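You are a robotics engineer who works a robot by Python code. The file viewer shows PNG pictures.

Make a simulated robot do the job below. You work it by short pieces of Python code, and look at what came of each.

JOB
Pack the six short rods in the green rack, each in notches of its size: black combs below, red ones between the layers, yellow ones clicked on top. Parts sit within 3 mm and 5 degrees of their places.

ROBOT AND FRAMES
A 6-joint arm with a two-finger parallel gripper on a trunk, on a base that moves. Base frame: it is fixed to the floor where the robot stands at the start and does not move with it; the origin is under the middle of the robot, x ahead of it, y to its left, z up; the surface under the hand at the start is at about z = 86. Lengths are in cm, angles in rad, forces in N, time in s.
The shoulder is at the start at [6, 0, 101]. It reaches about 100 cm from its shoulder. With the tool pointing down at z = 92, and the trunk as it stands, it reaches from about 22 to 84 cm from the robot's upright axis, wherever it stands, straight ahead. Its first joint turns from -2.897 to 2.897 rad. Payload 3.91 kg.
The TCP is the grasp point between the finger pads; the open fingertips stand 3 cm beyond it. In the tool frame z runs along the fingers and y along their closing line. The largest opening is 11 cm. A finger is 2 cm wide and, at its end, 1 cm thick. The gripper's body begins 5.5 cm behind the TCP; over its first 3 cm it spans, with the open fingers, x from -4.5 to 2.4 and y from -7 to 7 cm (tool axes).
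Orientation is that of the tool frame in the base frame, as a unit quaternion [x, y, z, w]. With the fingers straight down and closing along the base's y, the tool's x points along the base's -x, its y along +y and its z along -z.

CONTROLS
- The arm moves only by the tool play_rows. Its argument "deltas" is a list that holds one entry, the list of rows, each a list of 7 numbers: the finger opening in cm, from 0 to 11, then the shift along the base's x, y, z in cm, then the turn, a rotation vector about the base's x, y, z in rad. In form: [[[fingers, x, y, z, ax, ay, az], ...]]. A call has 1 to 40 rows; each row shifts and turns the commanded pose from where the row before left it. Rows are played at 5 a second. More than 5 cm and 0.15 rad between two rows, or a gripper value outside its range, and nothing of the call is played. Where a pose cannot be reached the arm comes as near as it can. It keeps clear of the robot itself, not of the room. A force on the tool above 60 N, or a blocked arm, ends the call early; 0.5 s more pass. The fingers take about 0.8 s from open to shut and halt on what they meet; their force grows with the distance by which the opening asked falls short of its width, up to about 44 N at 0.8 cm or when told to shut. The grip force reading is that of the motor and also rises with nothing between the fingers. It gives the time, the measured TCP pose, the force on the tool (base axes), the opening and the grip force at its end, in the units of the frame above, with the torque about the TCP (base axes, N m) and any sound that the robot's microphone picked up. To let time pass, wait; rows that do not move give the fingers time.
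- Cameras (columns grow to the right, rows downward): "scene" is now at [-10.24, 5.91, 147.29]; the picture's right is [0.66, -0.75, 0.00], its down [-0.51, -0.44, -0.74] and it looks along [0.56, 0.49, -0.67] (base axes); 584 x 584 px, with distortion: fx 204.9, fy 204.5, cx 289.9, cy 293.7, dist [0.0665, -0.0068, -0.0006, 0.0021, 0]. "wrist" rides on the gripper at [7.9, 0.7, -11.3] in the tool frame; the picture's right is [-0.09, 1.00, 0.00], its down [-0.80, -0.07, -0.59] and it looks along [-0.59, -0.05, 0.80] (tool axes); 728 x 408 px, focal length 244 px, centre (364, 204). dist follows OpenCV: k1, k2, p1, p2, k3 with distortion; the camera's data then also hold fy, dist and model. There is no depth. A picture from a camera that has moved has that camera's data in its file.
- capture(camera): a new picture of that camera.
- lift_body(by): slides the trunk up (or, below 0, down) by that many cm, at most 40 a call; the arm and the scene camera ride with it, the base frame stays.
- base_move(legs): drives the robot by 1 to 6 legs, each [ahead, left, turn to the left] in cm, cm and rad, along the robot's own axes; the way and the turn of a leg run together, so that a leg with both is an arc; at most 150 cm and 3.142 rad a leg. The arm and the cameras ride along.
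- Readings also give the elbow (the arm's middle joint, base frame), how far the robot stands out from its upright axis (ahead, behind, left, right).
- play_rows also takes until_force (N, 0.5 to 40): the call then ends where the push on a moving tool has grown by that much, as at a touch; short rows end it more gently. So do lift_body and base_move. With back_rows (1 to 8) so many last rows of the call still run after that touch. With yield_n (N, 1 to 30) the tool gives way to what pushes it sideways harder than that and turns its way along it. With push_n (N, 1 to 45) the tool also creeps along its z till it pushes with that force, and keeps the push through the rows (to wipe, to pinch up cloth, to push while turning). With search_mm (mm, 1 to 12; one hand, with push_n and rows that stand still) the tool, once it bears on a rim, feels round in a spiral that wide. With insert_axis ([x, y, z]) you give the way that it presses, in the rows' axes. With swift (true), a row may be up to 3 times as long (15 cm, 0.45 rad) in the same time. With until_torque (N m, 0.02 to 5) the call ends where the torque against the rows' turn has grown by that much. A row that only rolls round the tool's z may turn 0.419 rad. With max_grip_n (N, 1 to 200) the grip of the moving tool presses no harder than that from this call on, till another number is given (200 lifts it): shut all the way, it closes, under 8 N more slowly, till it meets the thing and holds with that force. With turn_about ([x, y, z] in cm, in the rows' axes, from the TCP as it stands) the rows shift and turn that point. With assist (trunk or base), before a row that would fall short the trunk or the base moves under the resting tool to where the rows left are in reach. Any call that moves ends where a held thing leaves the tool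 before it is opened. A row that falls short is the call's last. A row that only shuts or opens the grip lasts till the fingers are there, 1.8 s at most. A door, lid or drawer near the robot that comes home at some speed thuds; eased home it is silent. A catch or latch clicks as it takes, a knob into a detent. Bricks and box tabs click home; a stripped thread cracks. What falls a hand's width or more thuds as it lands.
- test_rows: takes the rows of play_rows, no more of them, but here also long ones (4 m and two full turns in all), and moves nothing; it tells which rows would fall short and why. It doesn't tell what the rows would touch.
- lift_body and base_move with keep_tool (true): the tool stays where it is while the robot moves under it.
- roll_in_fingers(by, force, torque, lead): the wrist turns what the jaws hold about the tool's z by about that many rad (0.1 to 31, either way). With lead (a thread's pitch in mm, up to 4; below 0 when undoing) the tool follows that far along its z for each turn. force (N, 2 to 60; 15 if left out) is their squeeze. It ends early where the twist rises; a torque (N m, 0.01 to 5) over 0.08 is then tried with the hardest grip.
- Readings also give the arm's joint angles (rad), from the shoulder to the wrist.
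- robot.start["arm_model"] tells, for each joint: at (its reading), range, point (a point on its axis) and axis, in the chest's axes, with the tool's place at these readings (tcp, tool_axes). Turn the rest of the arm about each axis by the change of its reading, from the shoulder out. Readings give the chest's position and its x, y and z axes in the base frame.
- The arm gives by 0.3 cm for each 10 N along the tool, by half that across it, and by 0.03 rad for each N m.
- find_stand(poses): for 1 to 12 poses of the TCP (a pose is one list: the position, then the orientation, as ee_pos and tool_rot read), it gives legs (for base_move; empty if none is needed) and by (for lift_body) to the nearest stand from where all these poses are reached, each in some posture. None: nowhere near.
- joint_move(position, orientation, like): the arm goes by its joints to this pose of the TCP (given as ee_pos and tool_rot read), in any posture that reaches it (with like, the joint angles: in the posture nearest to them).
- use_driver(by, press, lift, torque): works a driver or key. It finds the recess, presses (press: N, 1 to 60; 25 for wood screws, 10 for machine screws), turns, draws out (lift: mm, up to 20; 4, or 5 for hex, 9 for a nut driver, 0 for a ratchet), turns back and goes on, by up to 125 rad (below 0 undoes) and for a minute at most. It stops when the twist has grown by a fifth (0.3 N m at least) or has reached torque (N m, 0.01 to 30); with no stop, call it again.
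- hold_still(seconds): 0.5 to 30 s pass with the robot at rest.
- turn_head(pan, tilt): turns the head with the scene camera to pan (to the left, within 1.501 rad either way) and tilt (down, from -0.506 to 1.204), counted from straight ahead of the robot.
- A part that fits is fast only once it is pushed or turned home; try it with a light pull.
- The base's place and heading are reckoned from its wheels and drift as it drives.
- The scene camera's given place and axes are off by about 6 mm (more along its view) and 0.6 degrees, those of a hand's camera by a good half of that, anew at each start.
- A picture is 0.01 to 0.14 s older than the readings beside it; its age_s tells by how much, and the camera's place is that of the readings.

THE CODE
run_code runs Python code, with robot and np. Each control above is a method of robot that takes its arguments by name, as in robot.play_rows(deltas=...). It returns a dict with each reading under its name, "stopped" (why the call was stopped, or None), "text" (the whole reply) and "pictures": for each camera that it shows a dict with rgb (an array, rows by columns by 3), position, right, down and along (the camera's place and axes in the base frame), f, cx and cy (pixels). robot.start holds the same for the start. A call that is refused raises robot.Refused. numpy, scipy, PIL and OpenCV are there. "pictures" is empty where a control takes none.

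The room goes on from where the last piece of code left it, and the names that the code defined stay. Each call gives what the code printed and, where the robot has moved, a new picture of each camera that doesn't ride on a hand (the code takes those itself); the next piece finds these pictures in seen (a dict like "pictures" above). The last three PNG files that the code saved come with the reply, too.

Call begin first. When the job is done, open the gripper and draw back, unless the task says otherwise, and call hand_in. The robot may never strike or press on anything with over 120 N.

Request:
begin()

```text
The code runs in /workdir/runs/start0.
time: 0.0
ee_pos: [41.76, 13.36, 121.59]
tool_rot: [0.0, 1.0, 0.0, 0.0]
force: [0.4, -0.1, 0.0]
ft_torque: [0.02, -0.01, -0.02]
grip_width: 11.03
grasp_force: 0.0
joint angles: [-0.527, 0.145, 0.0, 1.344, 0.0, 1.653, 0.527]
elbow: [6.84, 0.48, 144.31]
trunk travel left (down, up): [-42.5, 11.5]
robot x, y, heading: [0.01, -0.15, -0.002]
stands out: [46.7, 28.0, 28.0, 28.0]
chest position: [0.02, -0.01, 100.94]
chest axes: [[1.0, 0.0, -0.0003], [0.0, 1.0, -0.0004], [0.0003, 0.0004, 1.0]]
head pan, tilt: [0.717, 0.737]
at 0 s; pictures: scene
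```

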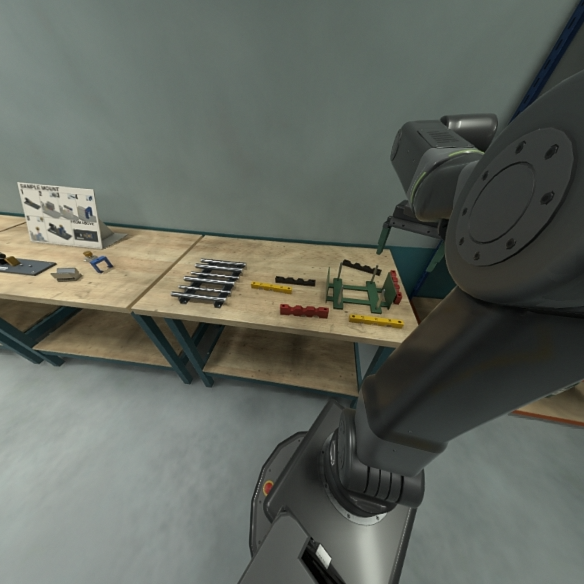

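```python
import numpy as np, cv2
from PIL import Image
print(robot.start.keys())
print(robot.start['arm_model'])
r=robot.capture(camera='wrist')
print(r.keys())
p=r['pictures']['wrist']
print({k:v for k,v in p.items() if k!='rgb'})
Image.fromarray(p['rgb']).resize((1456,816),Image.LANCZOS).save('w.png')
s=robot.start['pictures']['scene']
print({k:v for k,v in s.items() if k!='rgb'})
Image.fromarray(s['rgb'][220:360,150:430]).resize((1400,700),Image.LANCZOS).save('s.png')
Image.fromarray(s['rgb'][170:300,0:140]).resize((1120,1040),Image.LANCZOS).save('s2.png')
```

```text
dict_keys(['stopped', 'text', 'time', 'ee_pos', 'tool_rot', 'force', 'ft_torque', 'grip_width', 'grasp_force', 'joint angles', 'elbow', 'trunk travel left (down, up)', 'robot x, y, heading', 'stands out', 'chest position', 'chest axes', 'head pan, tilt', 'pictures', 'arm_model'])
{'at': [-0.52691, 0.14486, 0.0, 1.34373, 0.0, 1.653, 0.52691], 'range': [[-2.86234, 2.86234], [-1.46608, 2.05949], [0.0, 0.0], [0.03491, 2.6529], [-2.86234, 2.86234], [-2.00713, 2.00713], [-3.00197, 3.00197]], 'point': [[5.97, -0.03, -17.99], [5.97, -0.04, 0.01], [7.57, 0.89, 12.78], [7.04, 0.57, 43.29], [17.32, 6.56, 39.25], [41.68, 13.2, 41.28], [41.69, 13.2, 34.28]], 'axis': [[0.0003, 0.0004, -1.0], [-0.5029, 0.8644, 0.0002], [0.0, 0.0, 0.0], [-0.5029, 0.8644, 0.0002], [0.8614, 0.5011, 0.0826], [-0.5029, 0.8644, 0.0001], [0.0003, 0.0004, -1.0]], 'slides': [False, False, False, False, False, False, False], 'tcp': [41.69, 13.21, 20.78], 'tool_axes': [[-1.0, 0.0, -0.0003], [0.0, 1.0, 0.0004], [0.0003, 0.0004, -1.0]]}
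dict_keys(['stopped', 'text', 'taken', 'pictures'])
{'position': array([ 33.84,  13.96, 132.9 ]), 'right': array([ 8.87e-02,  9.96e-01, -6.00e-04]), 'down': array([ 0.8016, -0.071 ,  0.5936]), 'along': array([ 0.5913, -0.0531, -0.8047]), 'f': 244.4, 'cx': 364.0, 'cy': 204.0, 'age_s': 0.038}
{'position': array([-10.24,   5.91, 147.29]), 'right': array([ 6.570e-01, -7.539e-01,  1.000e-04]), 'down': array([-0.5066, -0.4416, -0.7405]), 'along': array([ 0.5583,  0.4865, -0.672 ]), 'f': 204.9, 'cx': 289.9, 'cy': 293.7, 'fy': 204.5, 'dist': array([ 0.0665, -0.0068, -0.0006,  0.0021,  0.    ]), 'model': 'radial', 'age_s': 0.042}
at 0 s; pictures: w.png, s.png, s2.png
```

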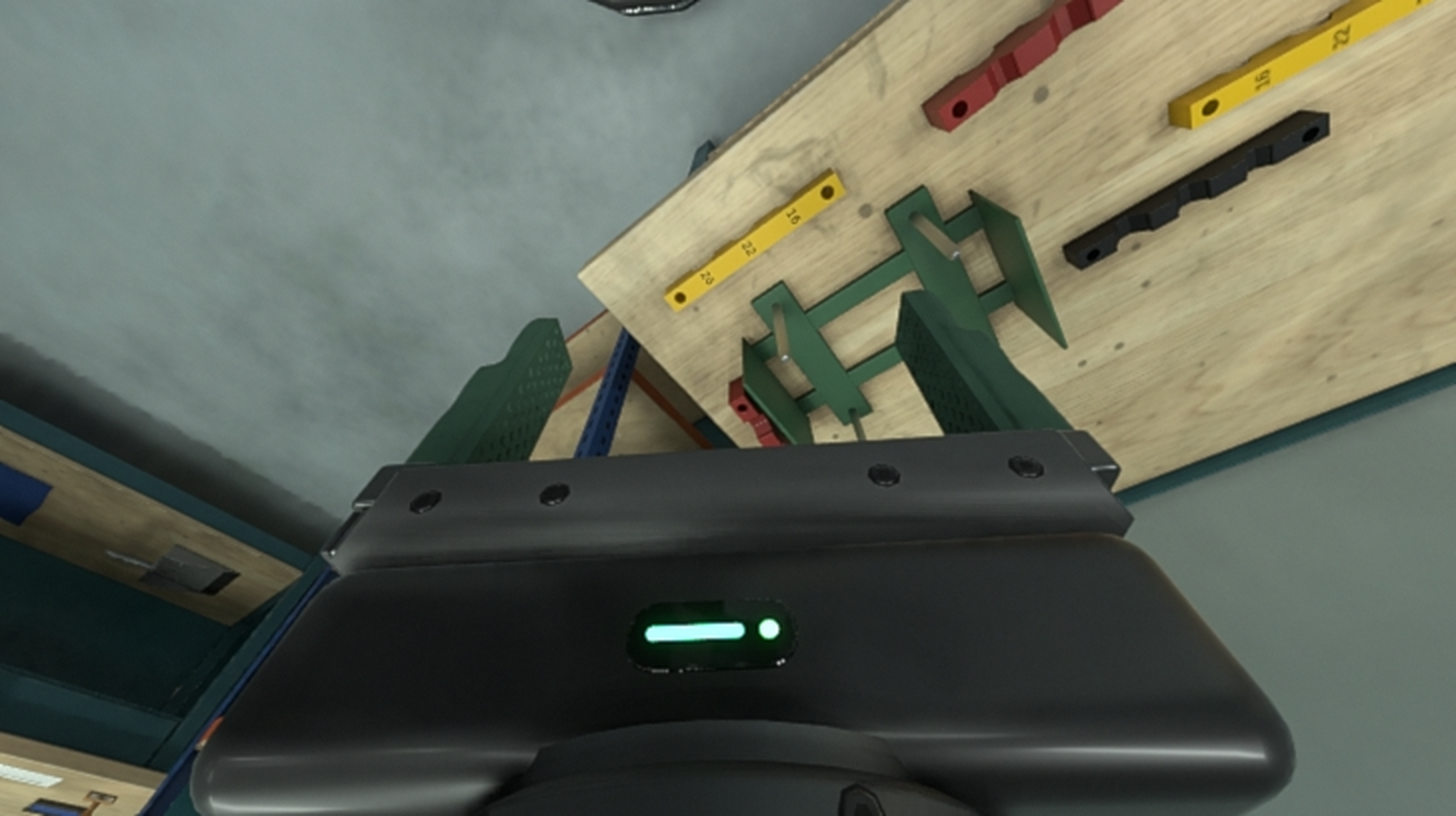

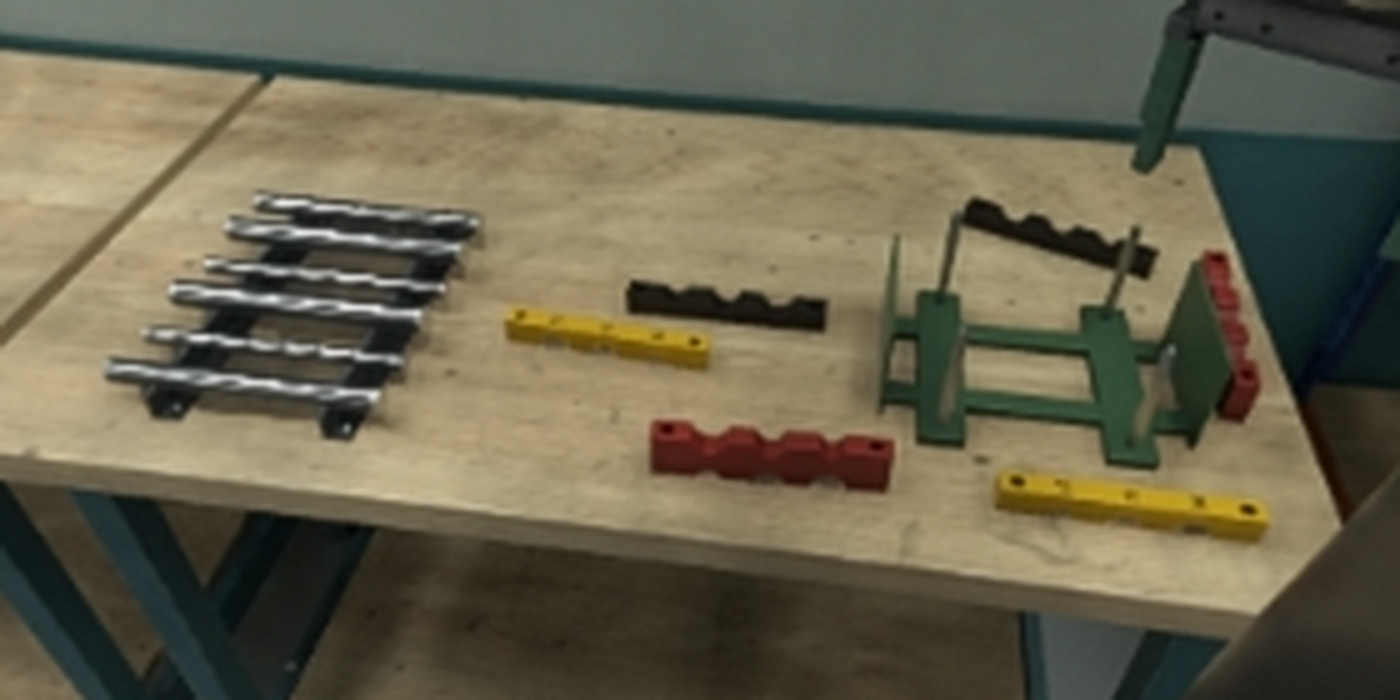

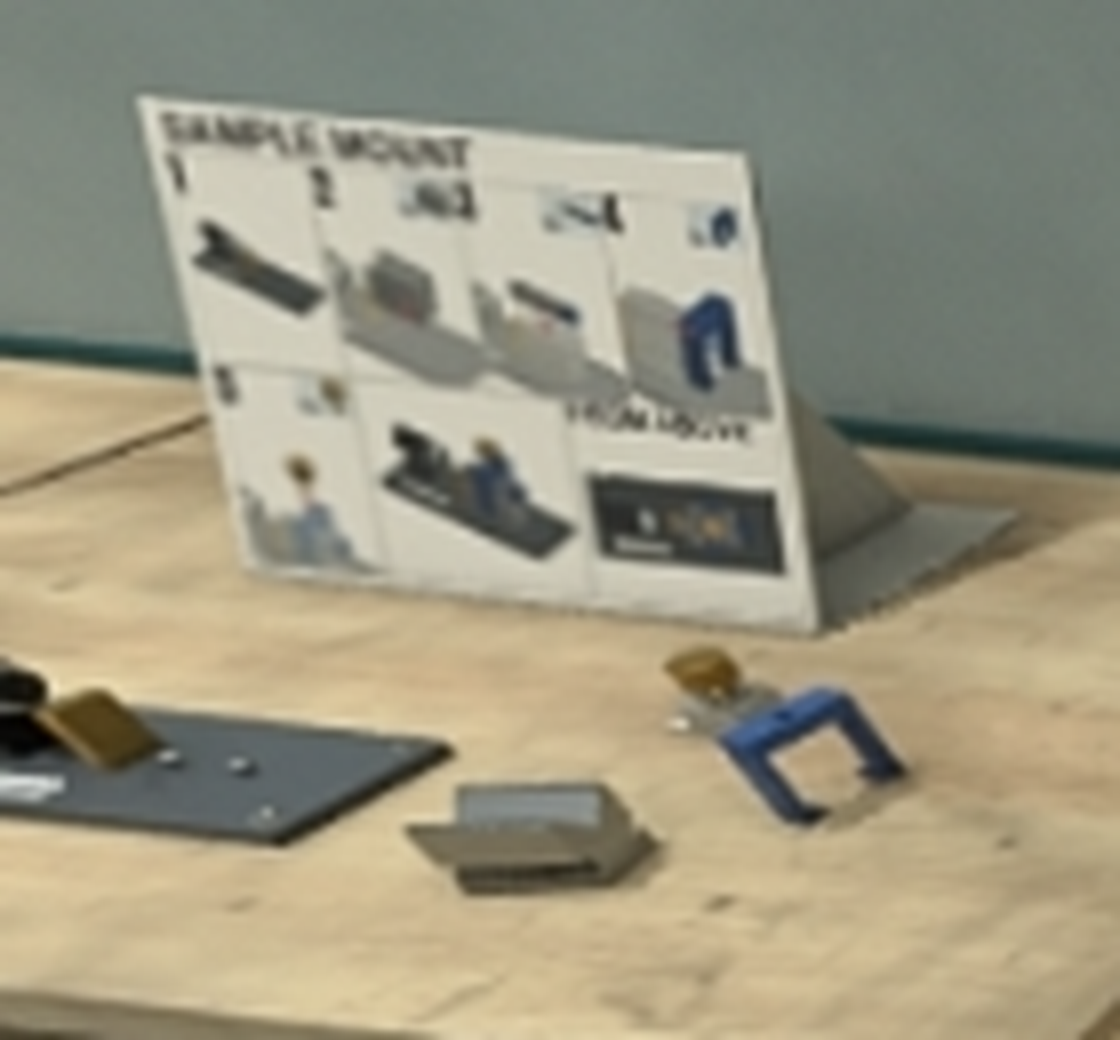

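```python
from scipy.spatial.transform import Rotation as Rot
import time
np.set_printoptions(precision=3,suppress=True,linewidth=160)
def proj(p,P):
    P=np.asarray(P,float); d=P-p['position']
    x=d@p['right'];y=d@p['down'];z=d@p['along']
    x=x/z;y=y/z
    if 'dist' in p:
        k1,k2,p1,p2,k3=p['dist'];r2=x*x+y*y
        c=1+k1*r2+k2*r2**2+k3*r2**3
        x,y=x*c+2*p1*x*y+p2*(r2+2*x*x),y*c+p1*(r2+2*y*y)+2*p2*x*y
    return np.stack([p['cx']+p['f']*x,p['cy']+p.get('fy',p['f'])*y],-1)
def ray(p,u,v):
    x=(u-p['cx'])/p['f'];y=(v-p['cy'])/p.get('fy',p['f'])
    if 'dist' in p:
        K=np.array([[p['f'],0,p['cx']],[0,p.get('fy',p['f']),p['cy']],[0,0,1]])
        x,y=cv2.undistortPoints(np.array([[[u,v]]],float),K,np.array(p['dist']))[0,0]
    d=p['along']+x*p['right']+y*p['down']
    return d/np.linalg.norm(d)
def hit(p,u,v,z):
    d=ray(p,u,v);return p['position']+d*(z-p['position'][2])/d[2]
for n,(u,v) in dict(benchFL=(131,310),benchBL=(204,236),benchBR=(390,249),benchFR=(418,327),rack=(360,297),rods=(210,282),y1=(272,288),k1=(295,282),r1=(304,313),y2=(376,322),k2=(362,268),r2=(395,288)).items():
    print(n,hit(s,u,v,86))
for n,(u,v) in dict(corner=(289,138),e=(448,0),y2a=(340,149),y2b=(414,96)).items():
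    print(n,hit(p,u,v,86))
```

```text
benchFL [-8.155 91.555 86.   ]
benchBL [ 45.932 126.993  86.   ]
benchBR [106.884  32.223  86.   ]
benchFR [57.855  2.675 86.   ]
rack [59.019 25.982 86.   ]
rods [22.126 84.045 86.   ]
y1 [38.22  59.041 86.   ]
k1 [48.515 53.899 86.   ]
r1 [35.672 38.386 86.   ]
y2 [50.099 14.952 86.   ]
k2 [79.575 35.405 86.   ]
r2 [74.633 17.125 86.   ]
corner [50.737 -2.547 86.   ]
e [32.134 26.529 86.   ]
y2a [53.945  7.215 86.   ]
y2b [45.057 21.961 86.   ]
at 0 s; pictures: none, as the robot has not moved
```

```python
r=robot.base_move(legs=[[0,0,0.559],[5,16,0]])
print(r['text'])
r=robot.turn_head(pan=0.0,tilt=0.8)
print(r['text'])
p=robot.capture(camera='wrist')['pictures']['wrist']
Image.fromarray(p['rgb']).resize((1456,816),Image.LANCZOS).save('w.png')
```

```text
time: 3.3
ee_pos: [23.98, 49.64, 121.71]
tool_rot: [-0.279, 0.96, -0.001, 0.0]
force: [0.5, -0.2, -0.7]
ft_torque: [-0.02, 0.01, -0.01]
grip_width: 11.03
grasp_force: 0.0
joint angles: [-0.527, 0.145, 0.0, 1.344, 0.0, 1.653, 0.527]
elbow: [1.62, 20.54, 144.38]
trunk travel left (down, up): [-42.5, 11.5]
robot x, y, heading: [-4.28, 15.98, 0.562]
stands out: [46.6, 28.0, 28.0, 28.0]
chest position: [-4.08, 16.12, 100.93]
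chest axes: [[0.8445, 0.5356, -0.0003], [-0.5356, 0.8445, -0.0005], [0.0, 0.0006, 1.0]]
head pan, tilt: [0.717, 0.737]
time: 4.8
ee_pos: [23.99, 49.64, 121.72]
tool_rot: [-0.279, 0.96, 0.0, 0.0]
force: [-0.9, 0.2, -0.1]
ft_torque: [0.0, 0.01, 0.0]
grip_width: 11.03
grasp_force: 0.1
joint angles: [-0.527, 0.145, 0.0, 1.344, 0.0, 1.653, 0.527]
elbow: [1.62, 20.54, 144.38]
trunk travel left (down, up): [-42.5, 11.5]
robot x, y, heading: [-4.28, 16.0, 0.562]
stands out: [46.6, 28.0, 28.0, 28.0]
chest position: [-4.07, 16.13, 100.93]
chest axes: [[0.8445, 0.5356, -0.0003], [-0.5356, 0.8445, -0.0004], [0.0001, 0.0005, 1.0]]
head pan, tilt: [0.0, 0.799]
at 5 s; pictures: scene, w.png
```

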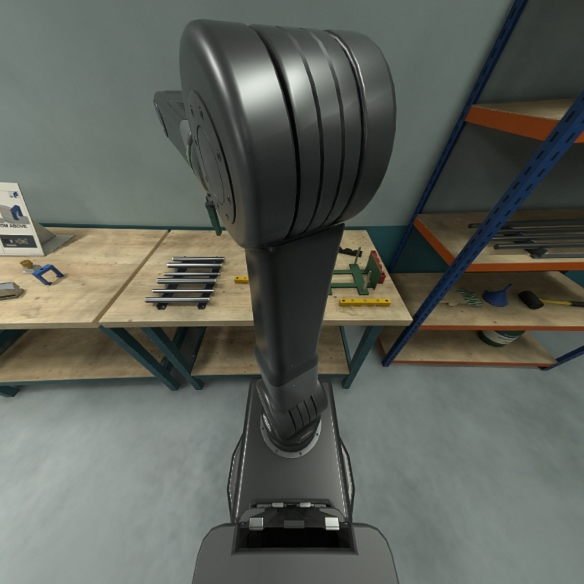

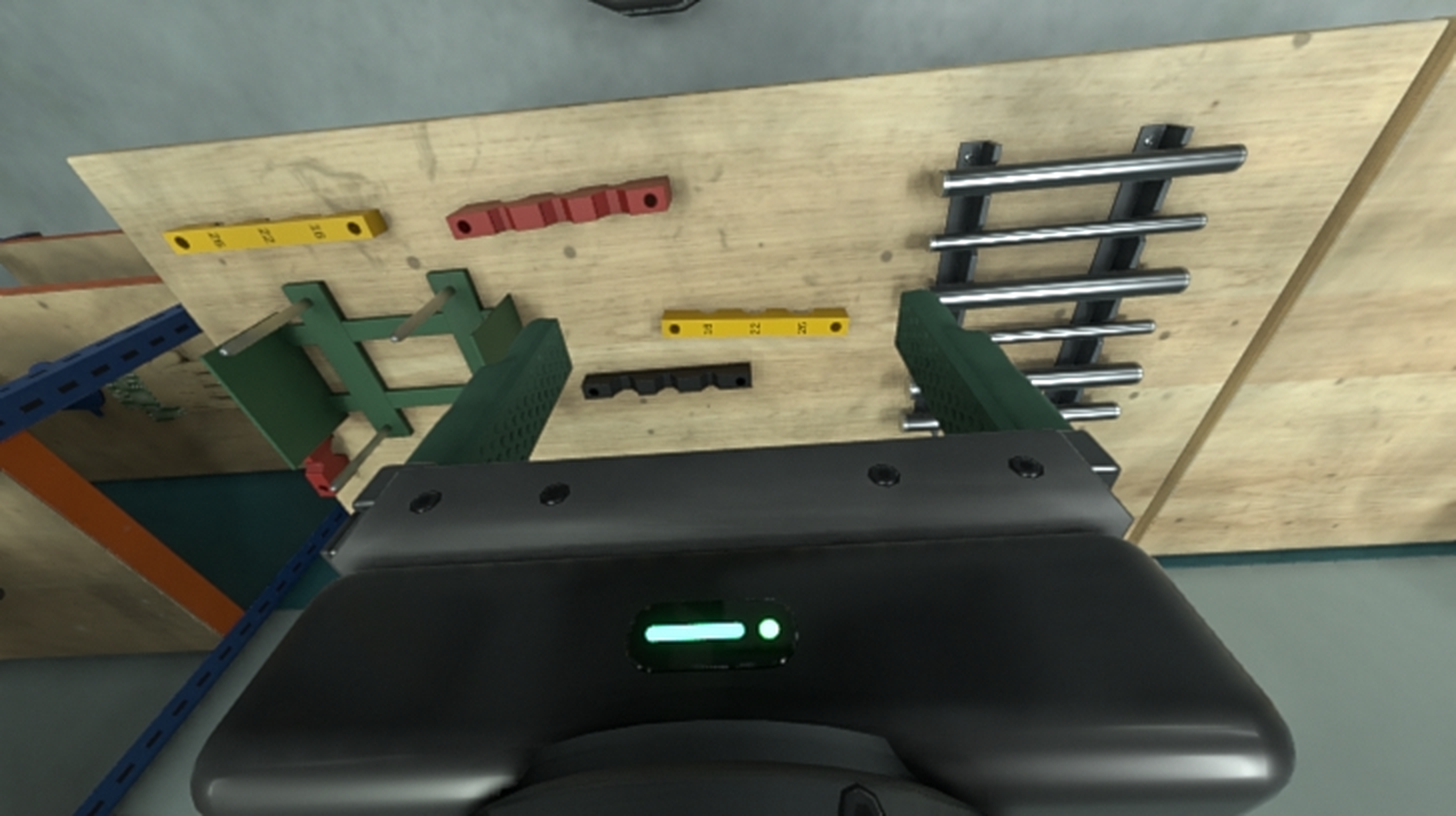

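```python
r=robot.base_move(legs=[[4,0,0]])
print(r['text'])
TH=0.562
RW=Rot.from_euler('z',TH).as_matrix()   # W -> base
R0=Rot.from_quat([0,1,0,0]).as_matrix()
def W(v): return RW.T@np.asarray(v,float)
def B(v): return RW@np.asarray(v,float)
def ori(psi=0,pitch=0):
    # tool orientation in W: yaw psi, then pitch about the tool's y
    return Rot.from_euler('z',psi).as_matrix()@R0@Rot.from_euler('y',pitch).as_matrix()
class S: pass
st=S(); st.grip=11.0
def upd(r):
    st.r=r; st.p=W(r['ee_pos']); st.R=RW.T@Rot.from_quat(r['tool_rot']).as_matrix(); st.F=W(r['force']); st.T=W(r['ft_torque'])
    return r
upd(r)
def yaw_of(R):
    M=R@R0.T; return np.arctan2(M[1,0],M[0,0])
def show(tag=''):
    r=st.r
    print(tag,'t',r['time'],'p',st.p,'yaw %.3f'%yaw_of(st.R),'z',st.R[:,2],'F',st.F,'T',st.T,'w',r['grip_width'],r['grasp_force'],'stop',r['stopped'])
def picW(p):
    q=dict(p)
    for k in ['position','right','down','along']: q[k]=W(p[k])
    return q
show()
print(r['ee_pos'],r['tool_rot'])
def testpose(P,R):
    d=B(np.array(P)-st.p); rv=B(Rot.from_matrix(R@st.R.T).as_rotvec())
    return robot.test_rows(deltas=[[[st.grip,*d,*rv]]])['text']
print(testpose([84,-12,89],ori(np.pi/2)))
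print(testpose([80,58,90],ori(np.pi/2)))
print(testpose([80,58,90],ori(-np.pi/2)))
```

```text
time: 6.0
ee_pos: [27.58, 51.81, 121.68]
tool_rot: [-0.279, 0.96, -0.001, 0.0]
force: [-0.1, 0.6, 1.0]
ft_torque: [-0.03, -0.02, 0.01]
grip_width: 11.03
grasp_force: 0.1
joint angles: [-0.527, 0.145, 0.0, 1.344, 0.0, 1.653, 0.527]
elbow: [4.94, 22.61, 144.38]
trunk travel left (down, up): [-42.5, 11.5]
robot x, y, heading: [-0.66, 17.94, 0.564]
stands out: [46.7, 28.0, 28.0, 28.0]
chest position: [-0.75, 18.14, 100.97]
chest axes: [[0.8445, 0.5356, -0.0005], [-0.5356, 0.8445, -0.0004], [0.0002, 0.0006, 1.0]]
head pan, tilt: [0.0, 0.799]
 t 6.0 p [ 50.946  29.144 121.68 ] yaw 0.004 z [-0.001 -0.002 -1.   ] F [0.235 0.561 1.   ] T [-0.036 -0.001  0.01 ] w 11.03 0.1 stop None
[27.58, 51.81, 121.68] [-0.279, 0.96, -0.001, 0.0]
every row is in reach
every row is in reach
every row is in reach
at 6 s; pictures: scene
```

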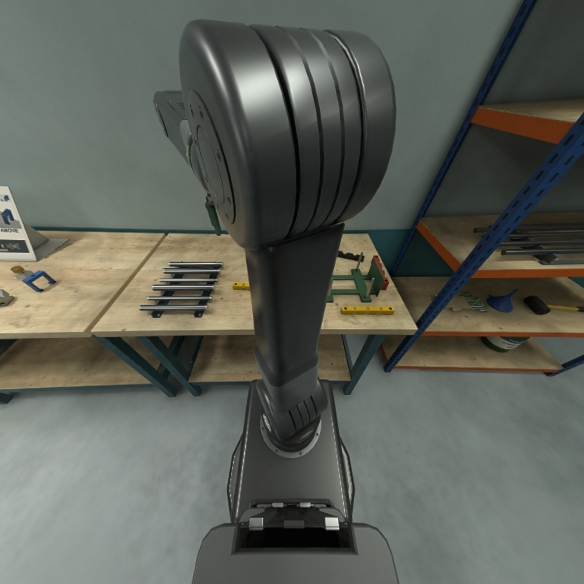

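```python
def rows_to(p0,Ra,p1,Rb,grip,step=4.0,astep=0.14,nmin=1,ease=True):
    d=np.array(p1,float)-p0; rv=Rot.from_matrix(Rb@Ra.T).as_rotvec()
    n=int(max(nmin,np.ceil(np.linalg.norm(d)/step),np.ceil(np.linalg.norm(rv)/astep)))
    w=np.ones(n)
    if ease and n>=2:
        w=np.r_[0.5,np.ones(n-1),0.5]
    w=w/w.sum()
    return [[float(grip),*map(float,B(d*k)),*map(float,B(rv*k))] for k in w]
def play(rows,**kw):
    out=None
    for i in range(0,len(rows),40):
        out=upd(robot.play_rows(deltas=[rows[i:i+40]],**kw))
        if out['stopped']: 
            print('STOPPED',out['stopped']); break
    return out
def go(P,R=None,grip=None,step=4.0,astep=0.14,**kw):
    if R is None: R=st.R
    if grip is not None: st.grip=grip
    return play(rows_to(st.p,st.R,P,R,st.grip,step,astep),**kw)
PICS=[]
def cap(name=None,scale=2):
    q=picW(robot.capture(camera='wrist')['pictures']['wrist'])
    q['tp']=st.p.copy(); q['tR']=st.R.copy(); q['j']=st.r['joint angles']; q['w']=st.r['grip_width']
    PICS.append(q)
    if name: Image.fromarray(q['rgb'][:260]).resize((728*scale,260*scale),Image.LANCZOS).save(name)
    return q
go([66,-8,116],ori(0)); show(); q=cap('a.png')
print(q['position'],st.R.T@(q['position']-st.p))
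go([66,22,110],ori(0)); show(); q=cap('b.png')
print(q['position'],st.R.T@(q['position']-st.p))
go([62,58,116],ori(0)); show(); q=cap('c.png')
print(q['position'],st.R.T@(q['position']-st.p))
print(st.r['text'])
```

```text
t 9.5 p [ 65.884  -7.975 115.96 ] yaw 0.004 z [ 0.  0. -1.] F [-0.627 -0.432 -0.5  ] T [-0.021 -0.034 -0.01 ] w 11.03 0.0 stop None
[ 58.037  -7.299 127.2  ] [  7.845   0.704 -11.24 ]
 t 12.2 p [ 66.135  22.037 110.25 ] yaw -0.007 z [-0.003  0.005 -1.   ] F [ 0.423 -0.266  0.4  ] T [0. 0. 0.] w 11.03 0.0 stop None
[ 58.39   22.649 121.4  ] [  7.78    0.612 -11.126]
 t 14.9 p [ 61.86   58.091 115.79 ] yaw 0.002 z [ 0.002 -0.007 -1.   ] F [-0.627 -0.432 -0.1  ] T [-0.019 -0.012  0.02 ] w 11.03 0.0 stop None
[ 54.048  58.898 126.95 ] [  7.786   0.744 -11.182]
time: 14.9
ee_pos: [21.39, 82.12, 115.79]
tool_rot: [-0.278, 0.96, -0.003, 0.002]
force: [-0.3, -0.7, -0.1]
ft_torque: [-0.01, -0.02, 0.02]
grip_width: 11.03
grasp_force: 0.0
joint angles: [-0.834, 0.77, 0.0, 0.637, -0.003, 1.738, 0.836]
elbow: [8.86, 47.32, 135.37]
joints allow a turn about the tool's z of: [2.094, -3.84]
trunk travel left (down, up): [-42.5, 11.5]
robot x, y, heading: [-0.65, 17.95, 0.564]
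stands out: [58.1, 28.0, 51.7, 28.0]
chest position: [-0.82, 18.36, 101.05]
chest axes: [[0.8445, 0.5355, -0.001], [-0.5355, 0.8445, -0.0015], [0.0, 0.0018, 1.0]]
head pan, tilt: [0.0, 0.801]
at 15 s; pictures: scene, a.png, b.png, c.png
```

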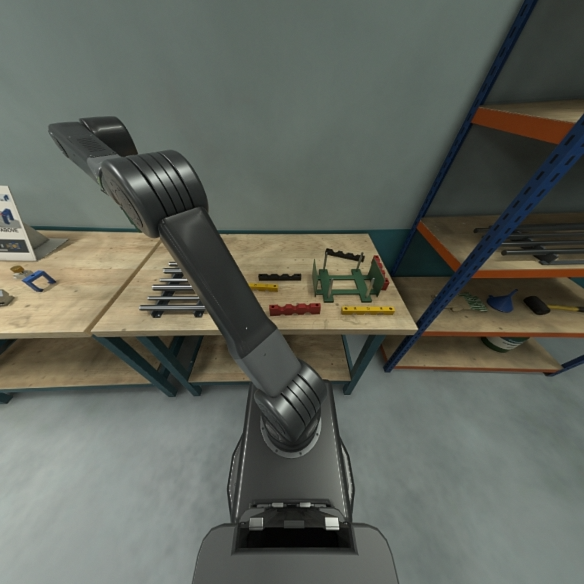

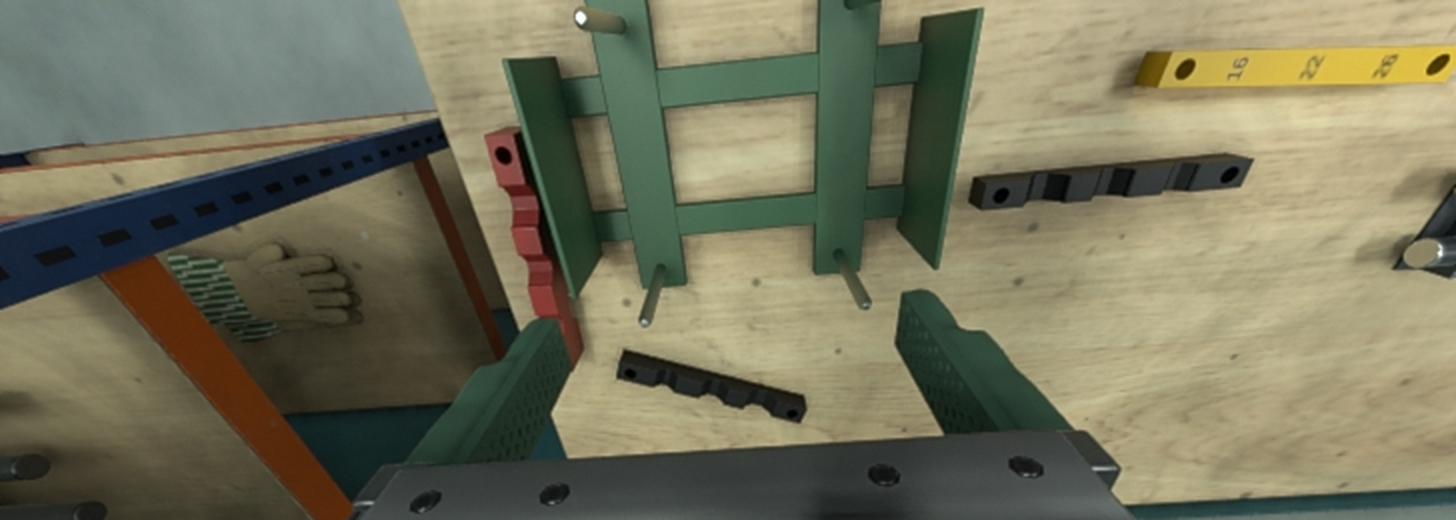

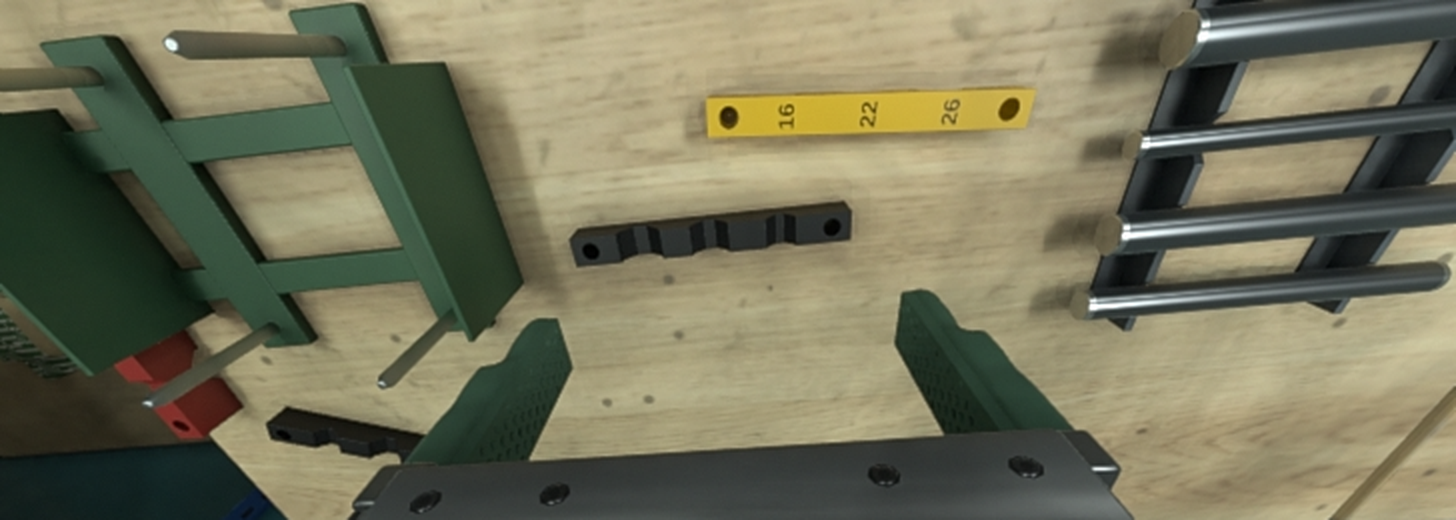

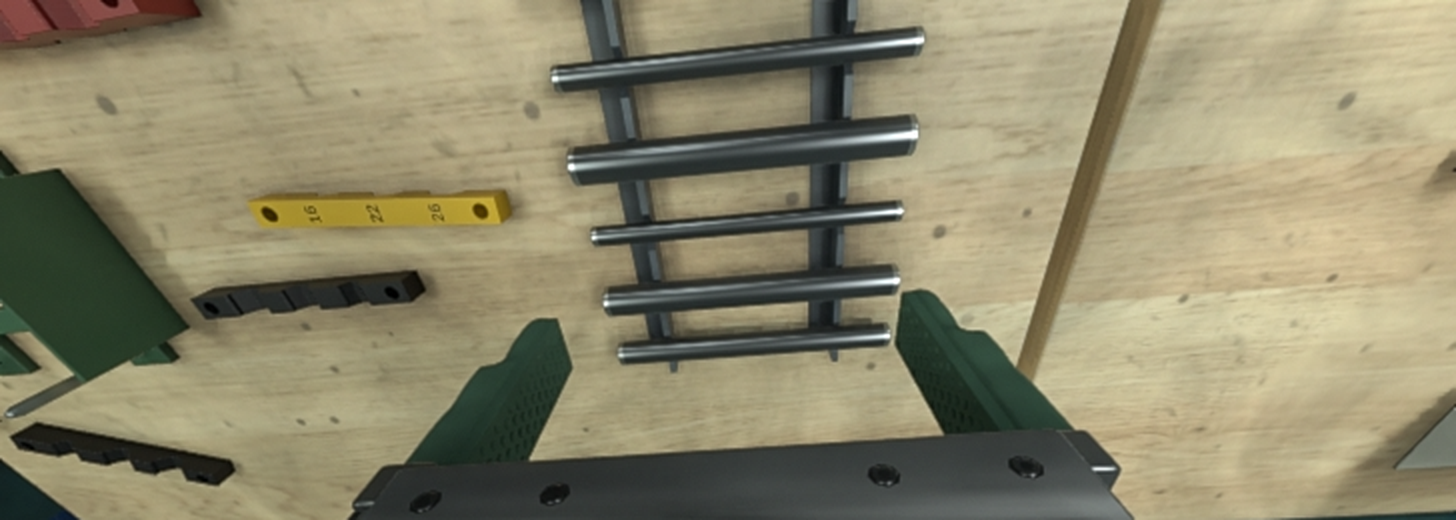

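```python
def settle(t=0.5): return upd(robot.hold_still(seconds=t))
def camT(q): return np.r_[q['tR'].T@(q['position']-q['tp'])], q['tR'].T@np.c_[q['right'],q['down'],q['along']]
for i in range(3):
    settle(); show(); q=cap(); print(camT(q)[0],q['position'],q['along'],st.r['joint angles'])
go([56,22,104],ori(0)); 
for i in range(2):
    show(); q=cap(); print(camT(q)[0],q['position'],q['along'],st.r['joint angles']); settle()
cap('a.png')
go([42,14,102],ori(0)); settle(); show(); q=cap('b.png'); print(camT(q)[0])
go([42,-12,104],ori(0)); settle(); show(); q=cap('c.png'); print(camT(q)[0])
```

```text
t 15.4 p [ 61.882  58.089 115.77 ] yaw 0.004 z [ 0.    -0.006 -1.   ] F [ 0.273 -0.881 -0.6  ] T [0.016 0.025 0.01 ] w 11.03 0.0 stop None
[  7.803   0.751 -11.167] [ 54.074  58.882 126.93 ] [ 0.592 -0.056 -0.804] [-0.834, 0.77, 0.0, 0.639, -0.003, 1.737, 0.836]
 t 15.9 p [ 61.898  58.114 115.76 ] yaw 0.004 z [ 0.    -0.006 -1.   ] F [-0.627 -0.432 -0.2  ] T [ 0.029 -0.03   0.03 ] w 11.03 0.1 stop None
[  7.808   0.742 -11.177] [ 54.085  58.899 126.93 ] [ 0.592 -0.056 -0.804] [-0.834, 0.77, 0.0, 0.637, -0.003, 1.737, 0.836]
 t 16.4 p [ 61.893  58.106 115.76 ] yaw 0.004 z [ 0.    -0.006 -1.   ] F [-0.467 -0.179 -0.6  ] T [-0.03  -0.029  0.02 ] w 11.03 0.0 stop None
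[  7.794   0.746 -11.177] [ 54.093  58.893 126.93 ] [ 0.592 -0.056 -0.804] [-0.834, 0.77, 0.0, 0.637, -0.003, 1.737, 0.836]
 t 19.6 p [ 55.884  21.391 104.14 ] yaw -0.001 z [-0.001  0.002 -1.   ] F [-0.216 -1.282 -0.1  ] T [ 0.011  0.017 -0.02 ] w 11.03 0.0 stop None
[  7.817   0.846 -11.137] [ 48.083  22.214 115.29 ] [ 0.59  -0.051 -0.806] [-0.291, 0.337, 0.0, 1.635, 0.002, 1.169, 0.293]
 t 20.1 p [ 55.884  21.391 104.15 ] yaw -0.001 z [-0.001  0.002 -1.   ] F [-0.288 -0.646  0.9  ] T [ 0.005  0.008 -0.03 ] w 11.03 0.1 stop None
[  7.817   0.846 -11.137] [ 48.083  22.214 115.3  ] [ 0.59  -0.051 -0.805] [-0.291, 0.337, 0.0, 1.635, 0.002, 1.169, 0.293]
 t 22.7 p [ 41.845  14.372 101.71 ] yaw 0.004 z [ 0.003 -0.003 -1.   ] F [ 0.125 -0.552  0.3  ] T [-0.022  0.002 -0.01 ] w 11.03 0.1 stop None
[  7.856   0.855 -11.169]
 t 25.9 p [ 42.01 -11.92 104.13] yaw -0.003 z [-0.001  0.002 -1.   ] F [0.765 0.464 0.8  ] T [-0.041 -0.009  0.02 ] w 11.03 0.0 stop None
[  7.823   0.975 -11.147]
at 26 s; pictures: scene, a.png, b.png, c.png
```

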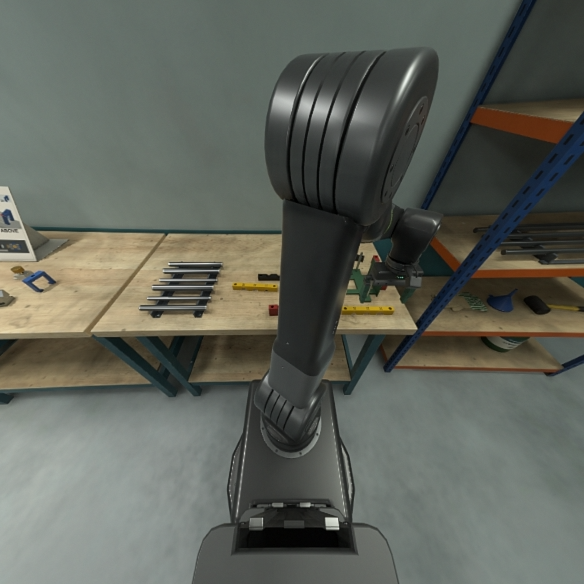

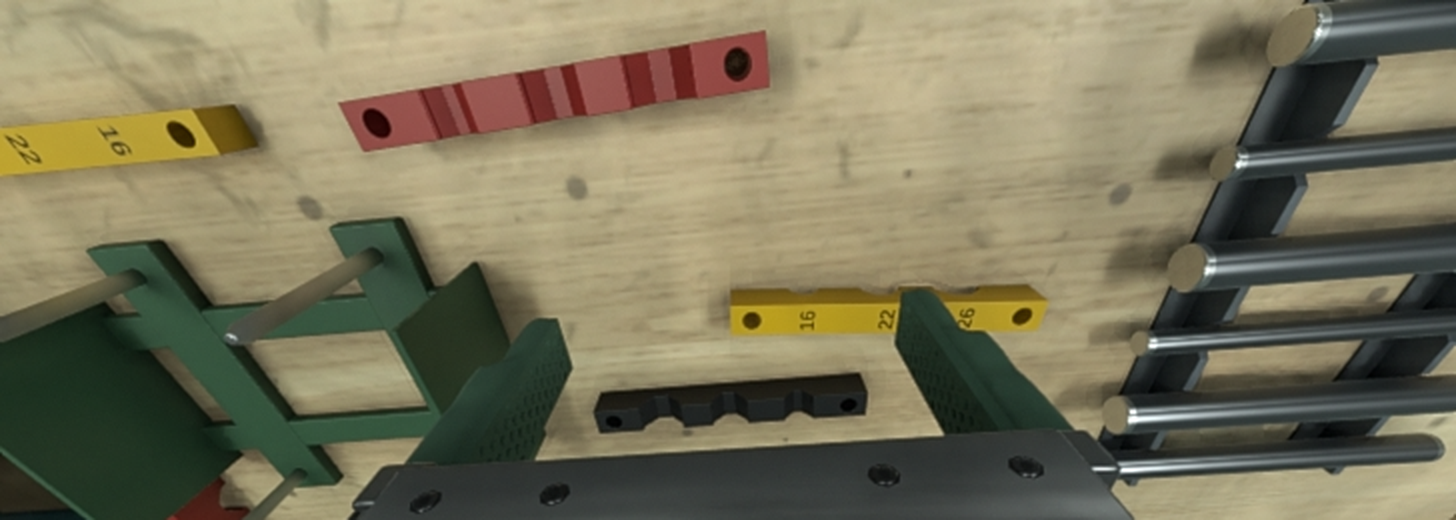

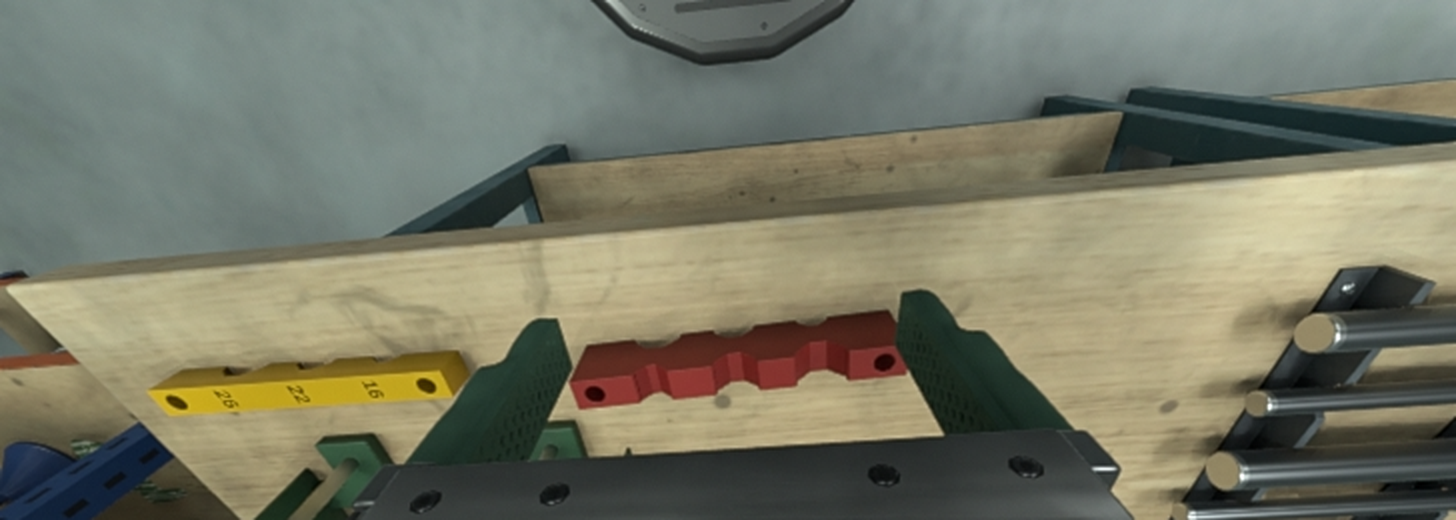

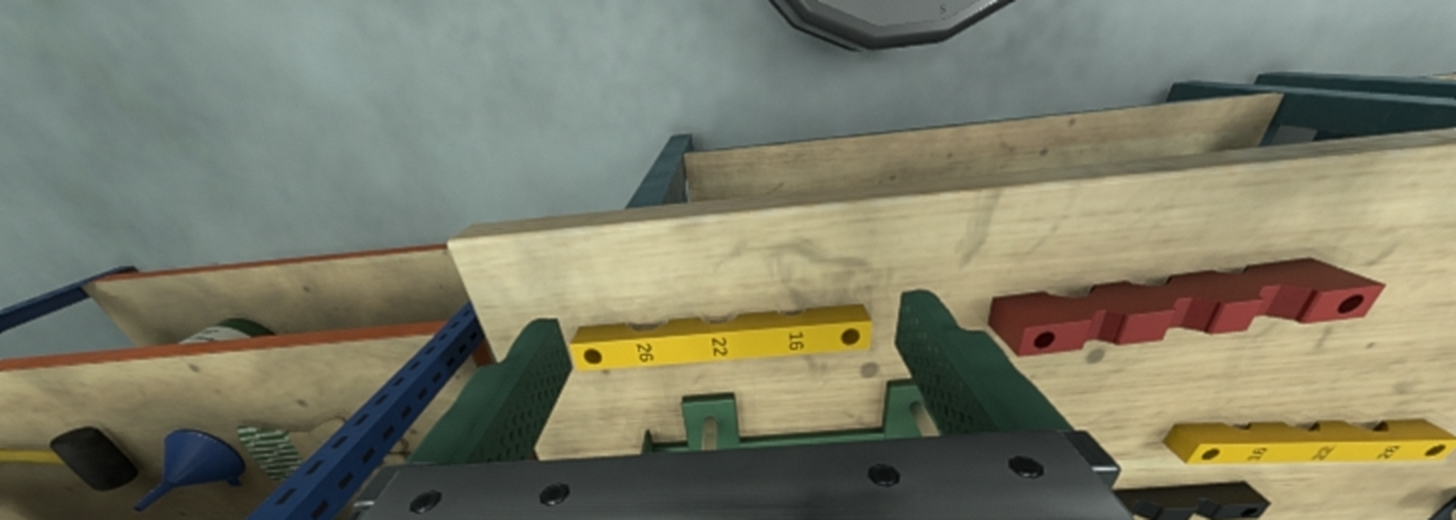

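```python
views=[([58,-8,114],0,0),([64,-8,114],-np.pi/2,0),([64,0,112],np.pi/2,0),([66,12,110],np.pi/2,0),([66,24,108],np.pi/2,0),([62,30,106],0.7,0),([62,26,104],0,0.35),([66,26,104],0,-0.25),([62,26,106],-0.7,0),([62,30,106],-np.pi/2,0),([62,16,110],-np.pi/2,0.3),([62,10,112],-2.4,0),([60,0,114],-np.pi,0)]
go([50,-10,114],ori(0))
i0=len(PICS)
for P,psi,pit in views:
    go(P,ori(psi,pit)); settle(); q=cap(); print(len(PICS)-1,st.p,camT(q)[0],st.r['stopped'])
def sheet(idx,name,cols=2):
    ims=[PICS[i]['rgb'][:260] for i in idx]
    while len(ims)%cols: ims.append(np.zeros_like(ims[0]))
    Image.fromarray(np.vstack([np.hstack(ims[i:i+cols]) for i in range(0,len(ims),cols)])).save(name)
sheet(range(i0,i0+6),'a.png'); sheet(range(i0+6,len(PICS)),'b.png')
```

```text
11 [ 57.966  -7.787 114.09 ] [  7.762   0.688 -11.309] None
12 [ 63.949  -8.139 113.94 ] [  7.829   0.8   -11.172] None
13 [ 63.84   -3.958 113.03 ] [  7.896   0.624 -11.131] None
14 [ 63.84   -3.958 113.03 ] [  7.896   0.624 -11.121] None
15 [ 63.81   -3.856 112.95 ] [  8.016   0.58  -11.111] None
16 [ 63.706  -3.909 112.99 ] [  8.06    0.62  -11.046] None
17 [ 63.714  -3.914 112.99 ] [  8.051   0.616 -11.045] None
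18 [ 63.784  -3.84  112.87 ] [  7.926   0.62  -11.216] None
19 [ 62.068  26.312 106.04 ] [  7.935   0.738 -11.253] None
20 [ 61.941  29.808 106.06 ] [  7.903   0.614 -11.198] None
21 [ 61.857  15.75  109.75 ] [  8.036   0.873 -11.17 ] None
22 [ 62.25  10.35 112.22] [  7.855   0.614 -11.225] None
23 [ 59.748  -0.116 114.1  ] [  8.166   0.649 -11.203] None
at 57 s; pictures: scene, a.png, b.png
```

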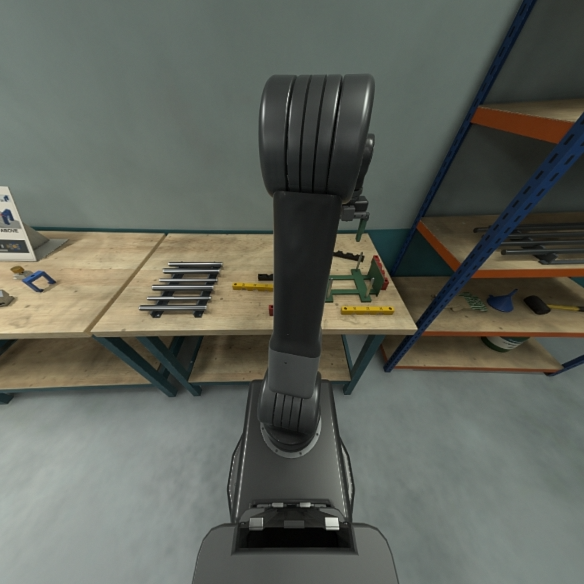

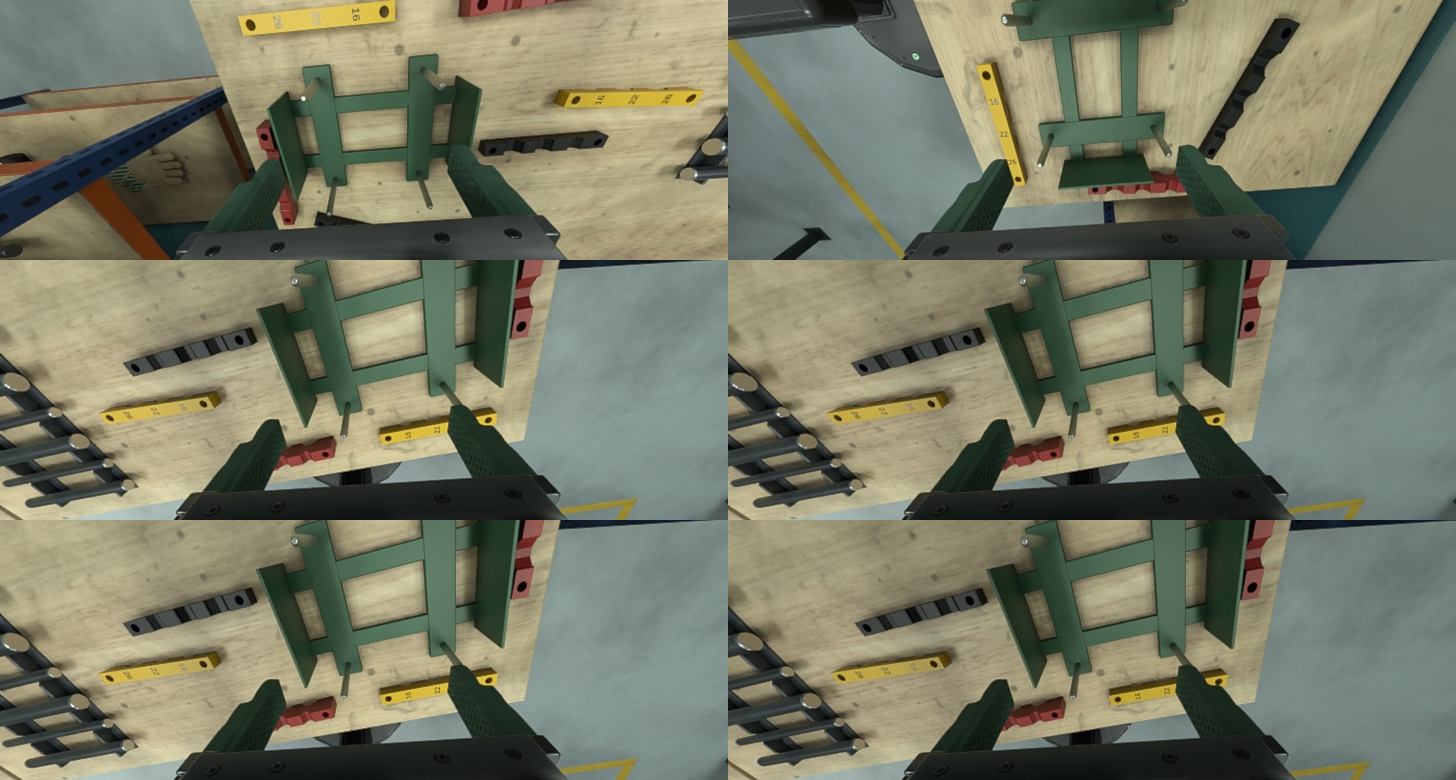

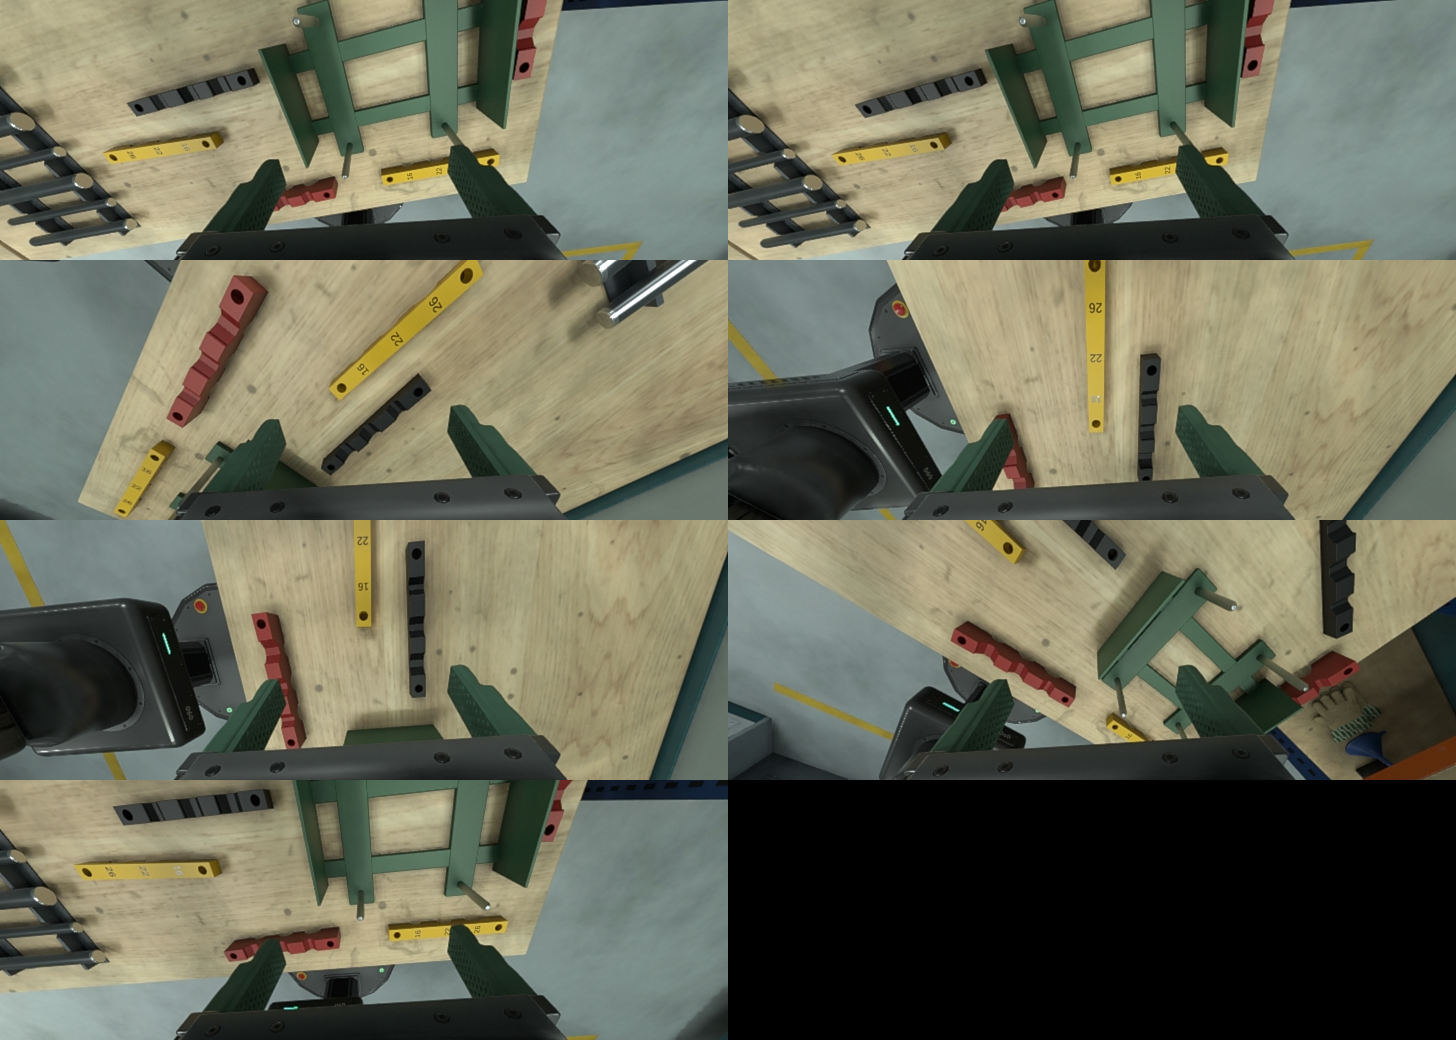

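```python
def cur_psi():
    j=st.r['joint angles']; est=-j[0]-j[6]; y=yaw_of(st.R)
    return y+2*np.pi*np.round((est-y)/(2*np.pi))
def go(P,psi=None,pitch=0,grip=None,step=4.0,astep=0.14,**kw):
    if grip is not None: st.grip=grip
    p0=st.p.copy(); s0=cur_psi()
    if psi is None: psi=s0
    tilt0=Rot.from_matrix(ori(s0).T@st.R).as_rotvec(); tilt1=np.array([0,pitch,0.])
    d=np.array(P,float)-p0
    n=int(max(1,np.ceil(np.linalg.norm(d)/step),np.ceil(np.hypot(psi-s0,np.linalg.norm(tilt1-tilt0))/astep)))
    w=np.r_[0.5,np.ones(n-1),0.5] if n>=2 else np.ones(1)
    ts=np.r_[0,np.cumsum(w/w.sum())]
    Rs=[ori(s0+(psi-s0)*t)@Rot.from_rotvec(tilt0+(tilt1-tilt0)*t).as_matrix() for t in ts]
    rows=[[float(st.grip),*map(float,B(d*(ts[i+1]-ts[i]))),*map(float,B(Rot.from_matrix(Rs[i+1]@Rs[i].T).as_rotvec()))] for i in range(len(ts)-1)]
    r=play(rows,**kw)
    if np.linalg.norm(st.p-P)>1.0 and 'until_force' not in kw:
        print(r['text']); raise RuntimeError('fell short')
    return r
print(cur_psi())
i0=len(PICS)
views=[([64,0,112],np.pi/2,0),([66,12,110],np.pi/2,0),([66,24,108],np.pi/2,0),([62,30,106],0.7,0),([62,26,104],0,0.35),([66,26,104],0,-0.25),([76,20,106],0,0),([78,-6,110],0,0)]
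for P,psi,pit in views:
    go(P,psi,pit); settle(); q=cap(); print(len(PICS)-1,st.p,camT(q)[0],st.r['stopped'])
sheet(range(i0,len(PICS)),'a.png')
```

```text
-3.1404076486598997
24 [ 63.948  -0.09  111.91 ] [  7.822   0.488 -11.214] None
25 [ 65.853  12.3   109.99 ] [  8.087   0.479 -11.213] None
26 [ 66.327  24.068 108.36 ] [  7.868   0.7   -11.208] None
27 [ 61.985  29.709 105.54 ] [  7.773   0.813 -11.438] None
28 [ 62.017  25.931 104.11 ] [  7.855   0.89  -11.326] None
29 [ 65.835  26.138 104.08 ] [  7.892   0.804 -11.119] None
30 [ 75.953  19.968 105.79 ] [  7.809   0.696 -11.366] None
31 [ 78.329  -5.684 109.88 ] [  7.855   0.733 -11.392] None
at 82 s; pictures: scene, a.png
```

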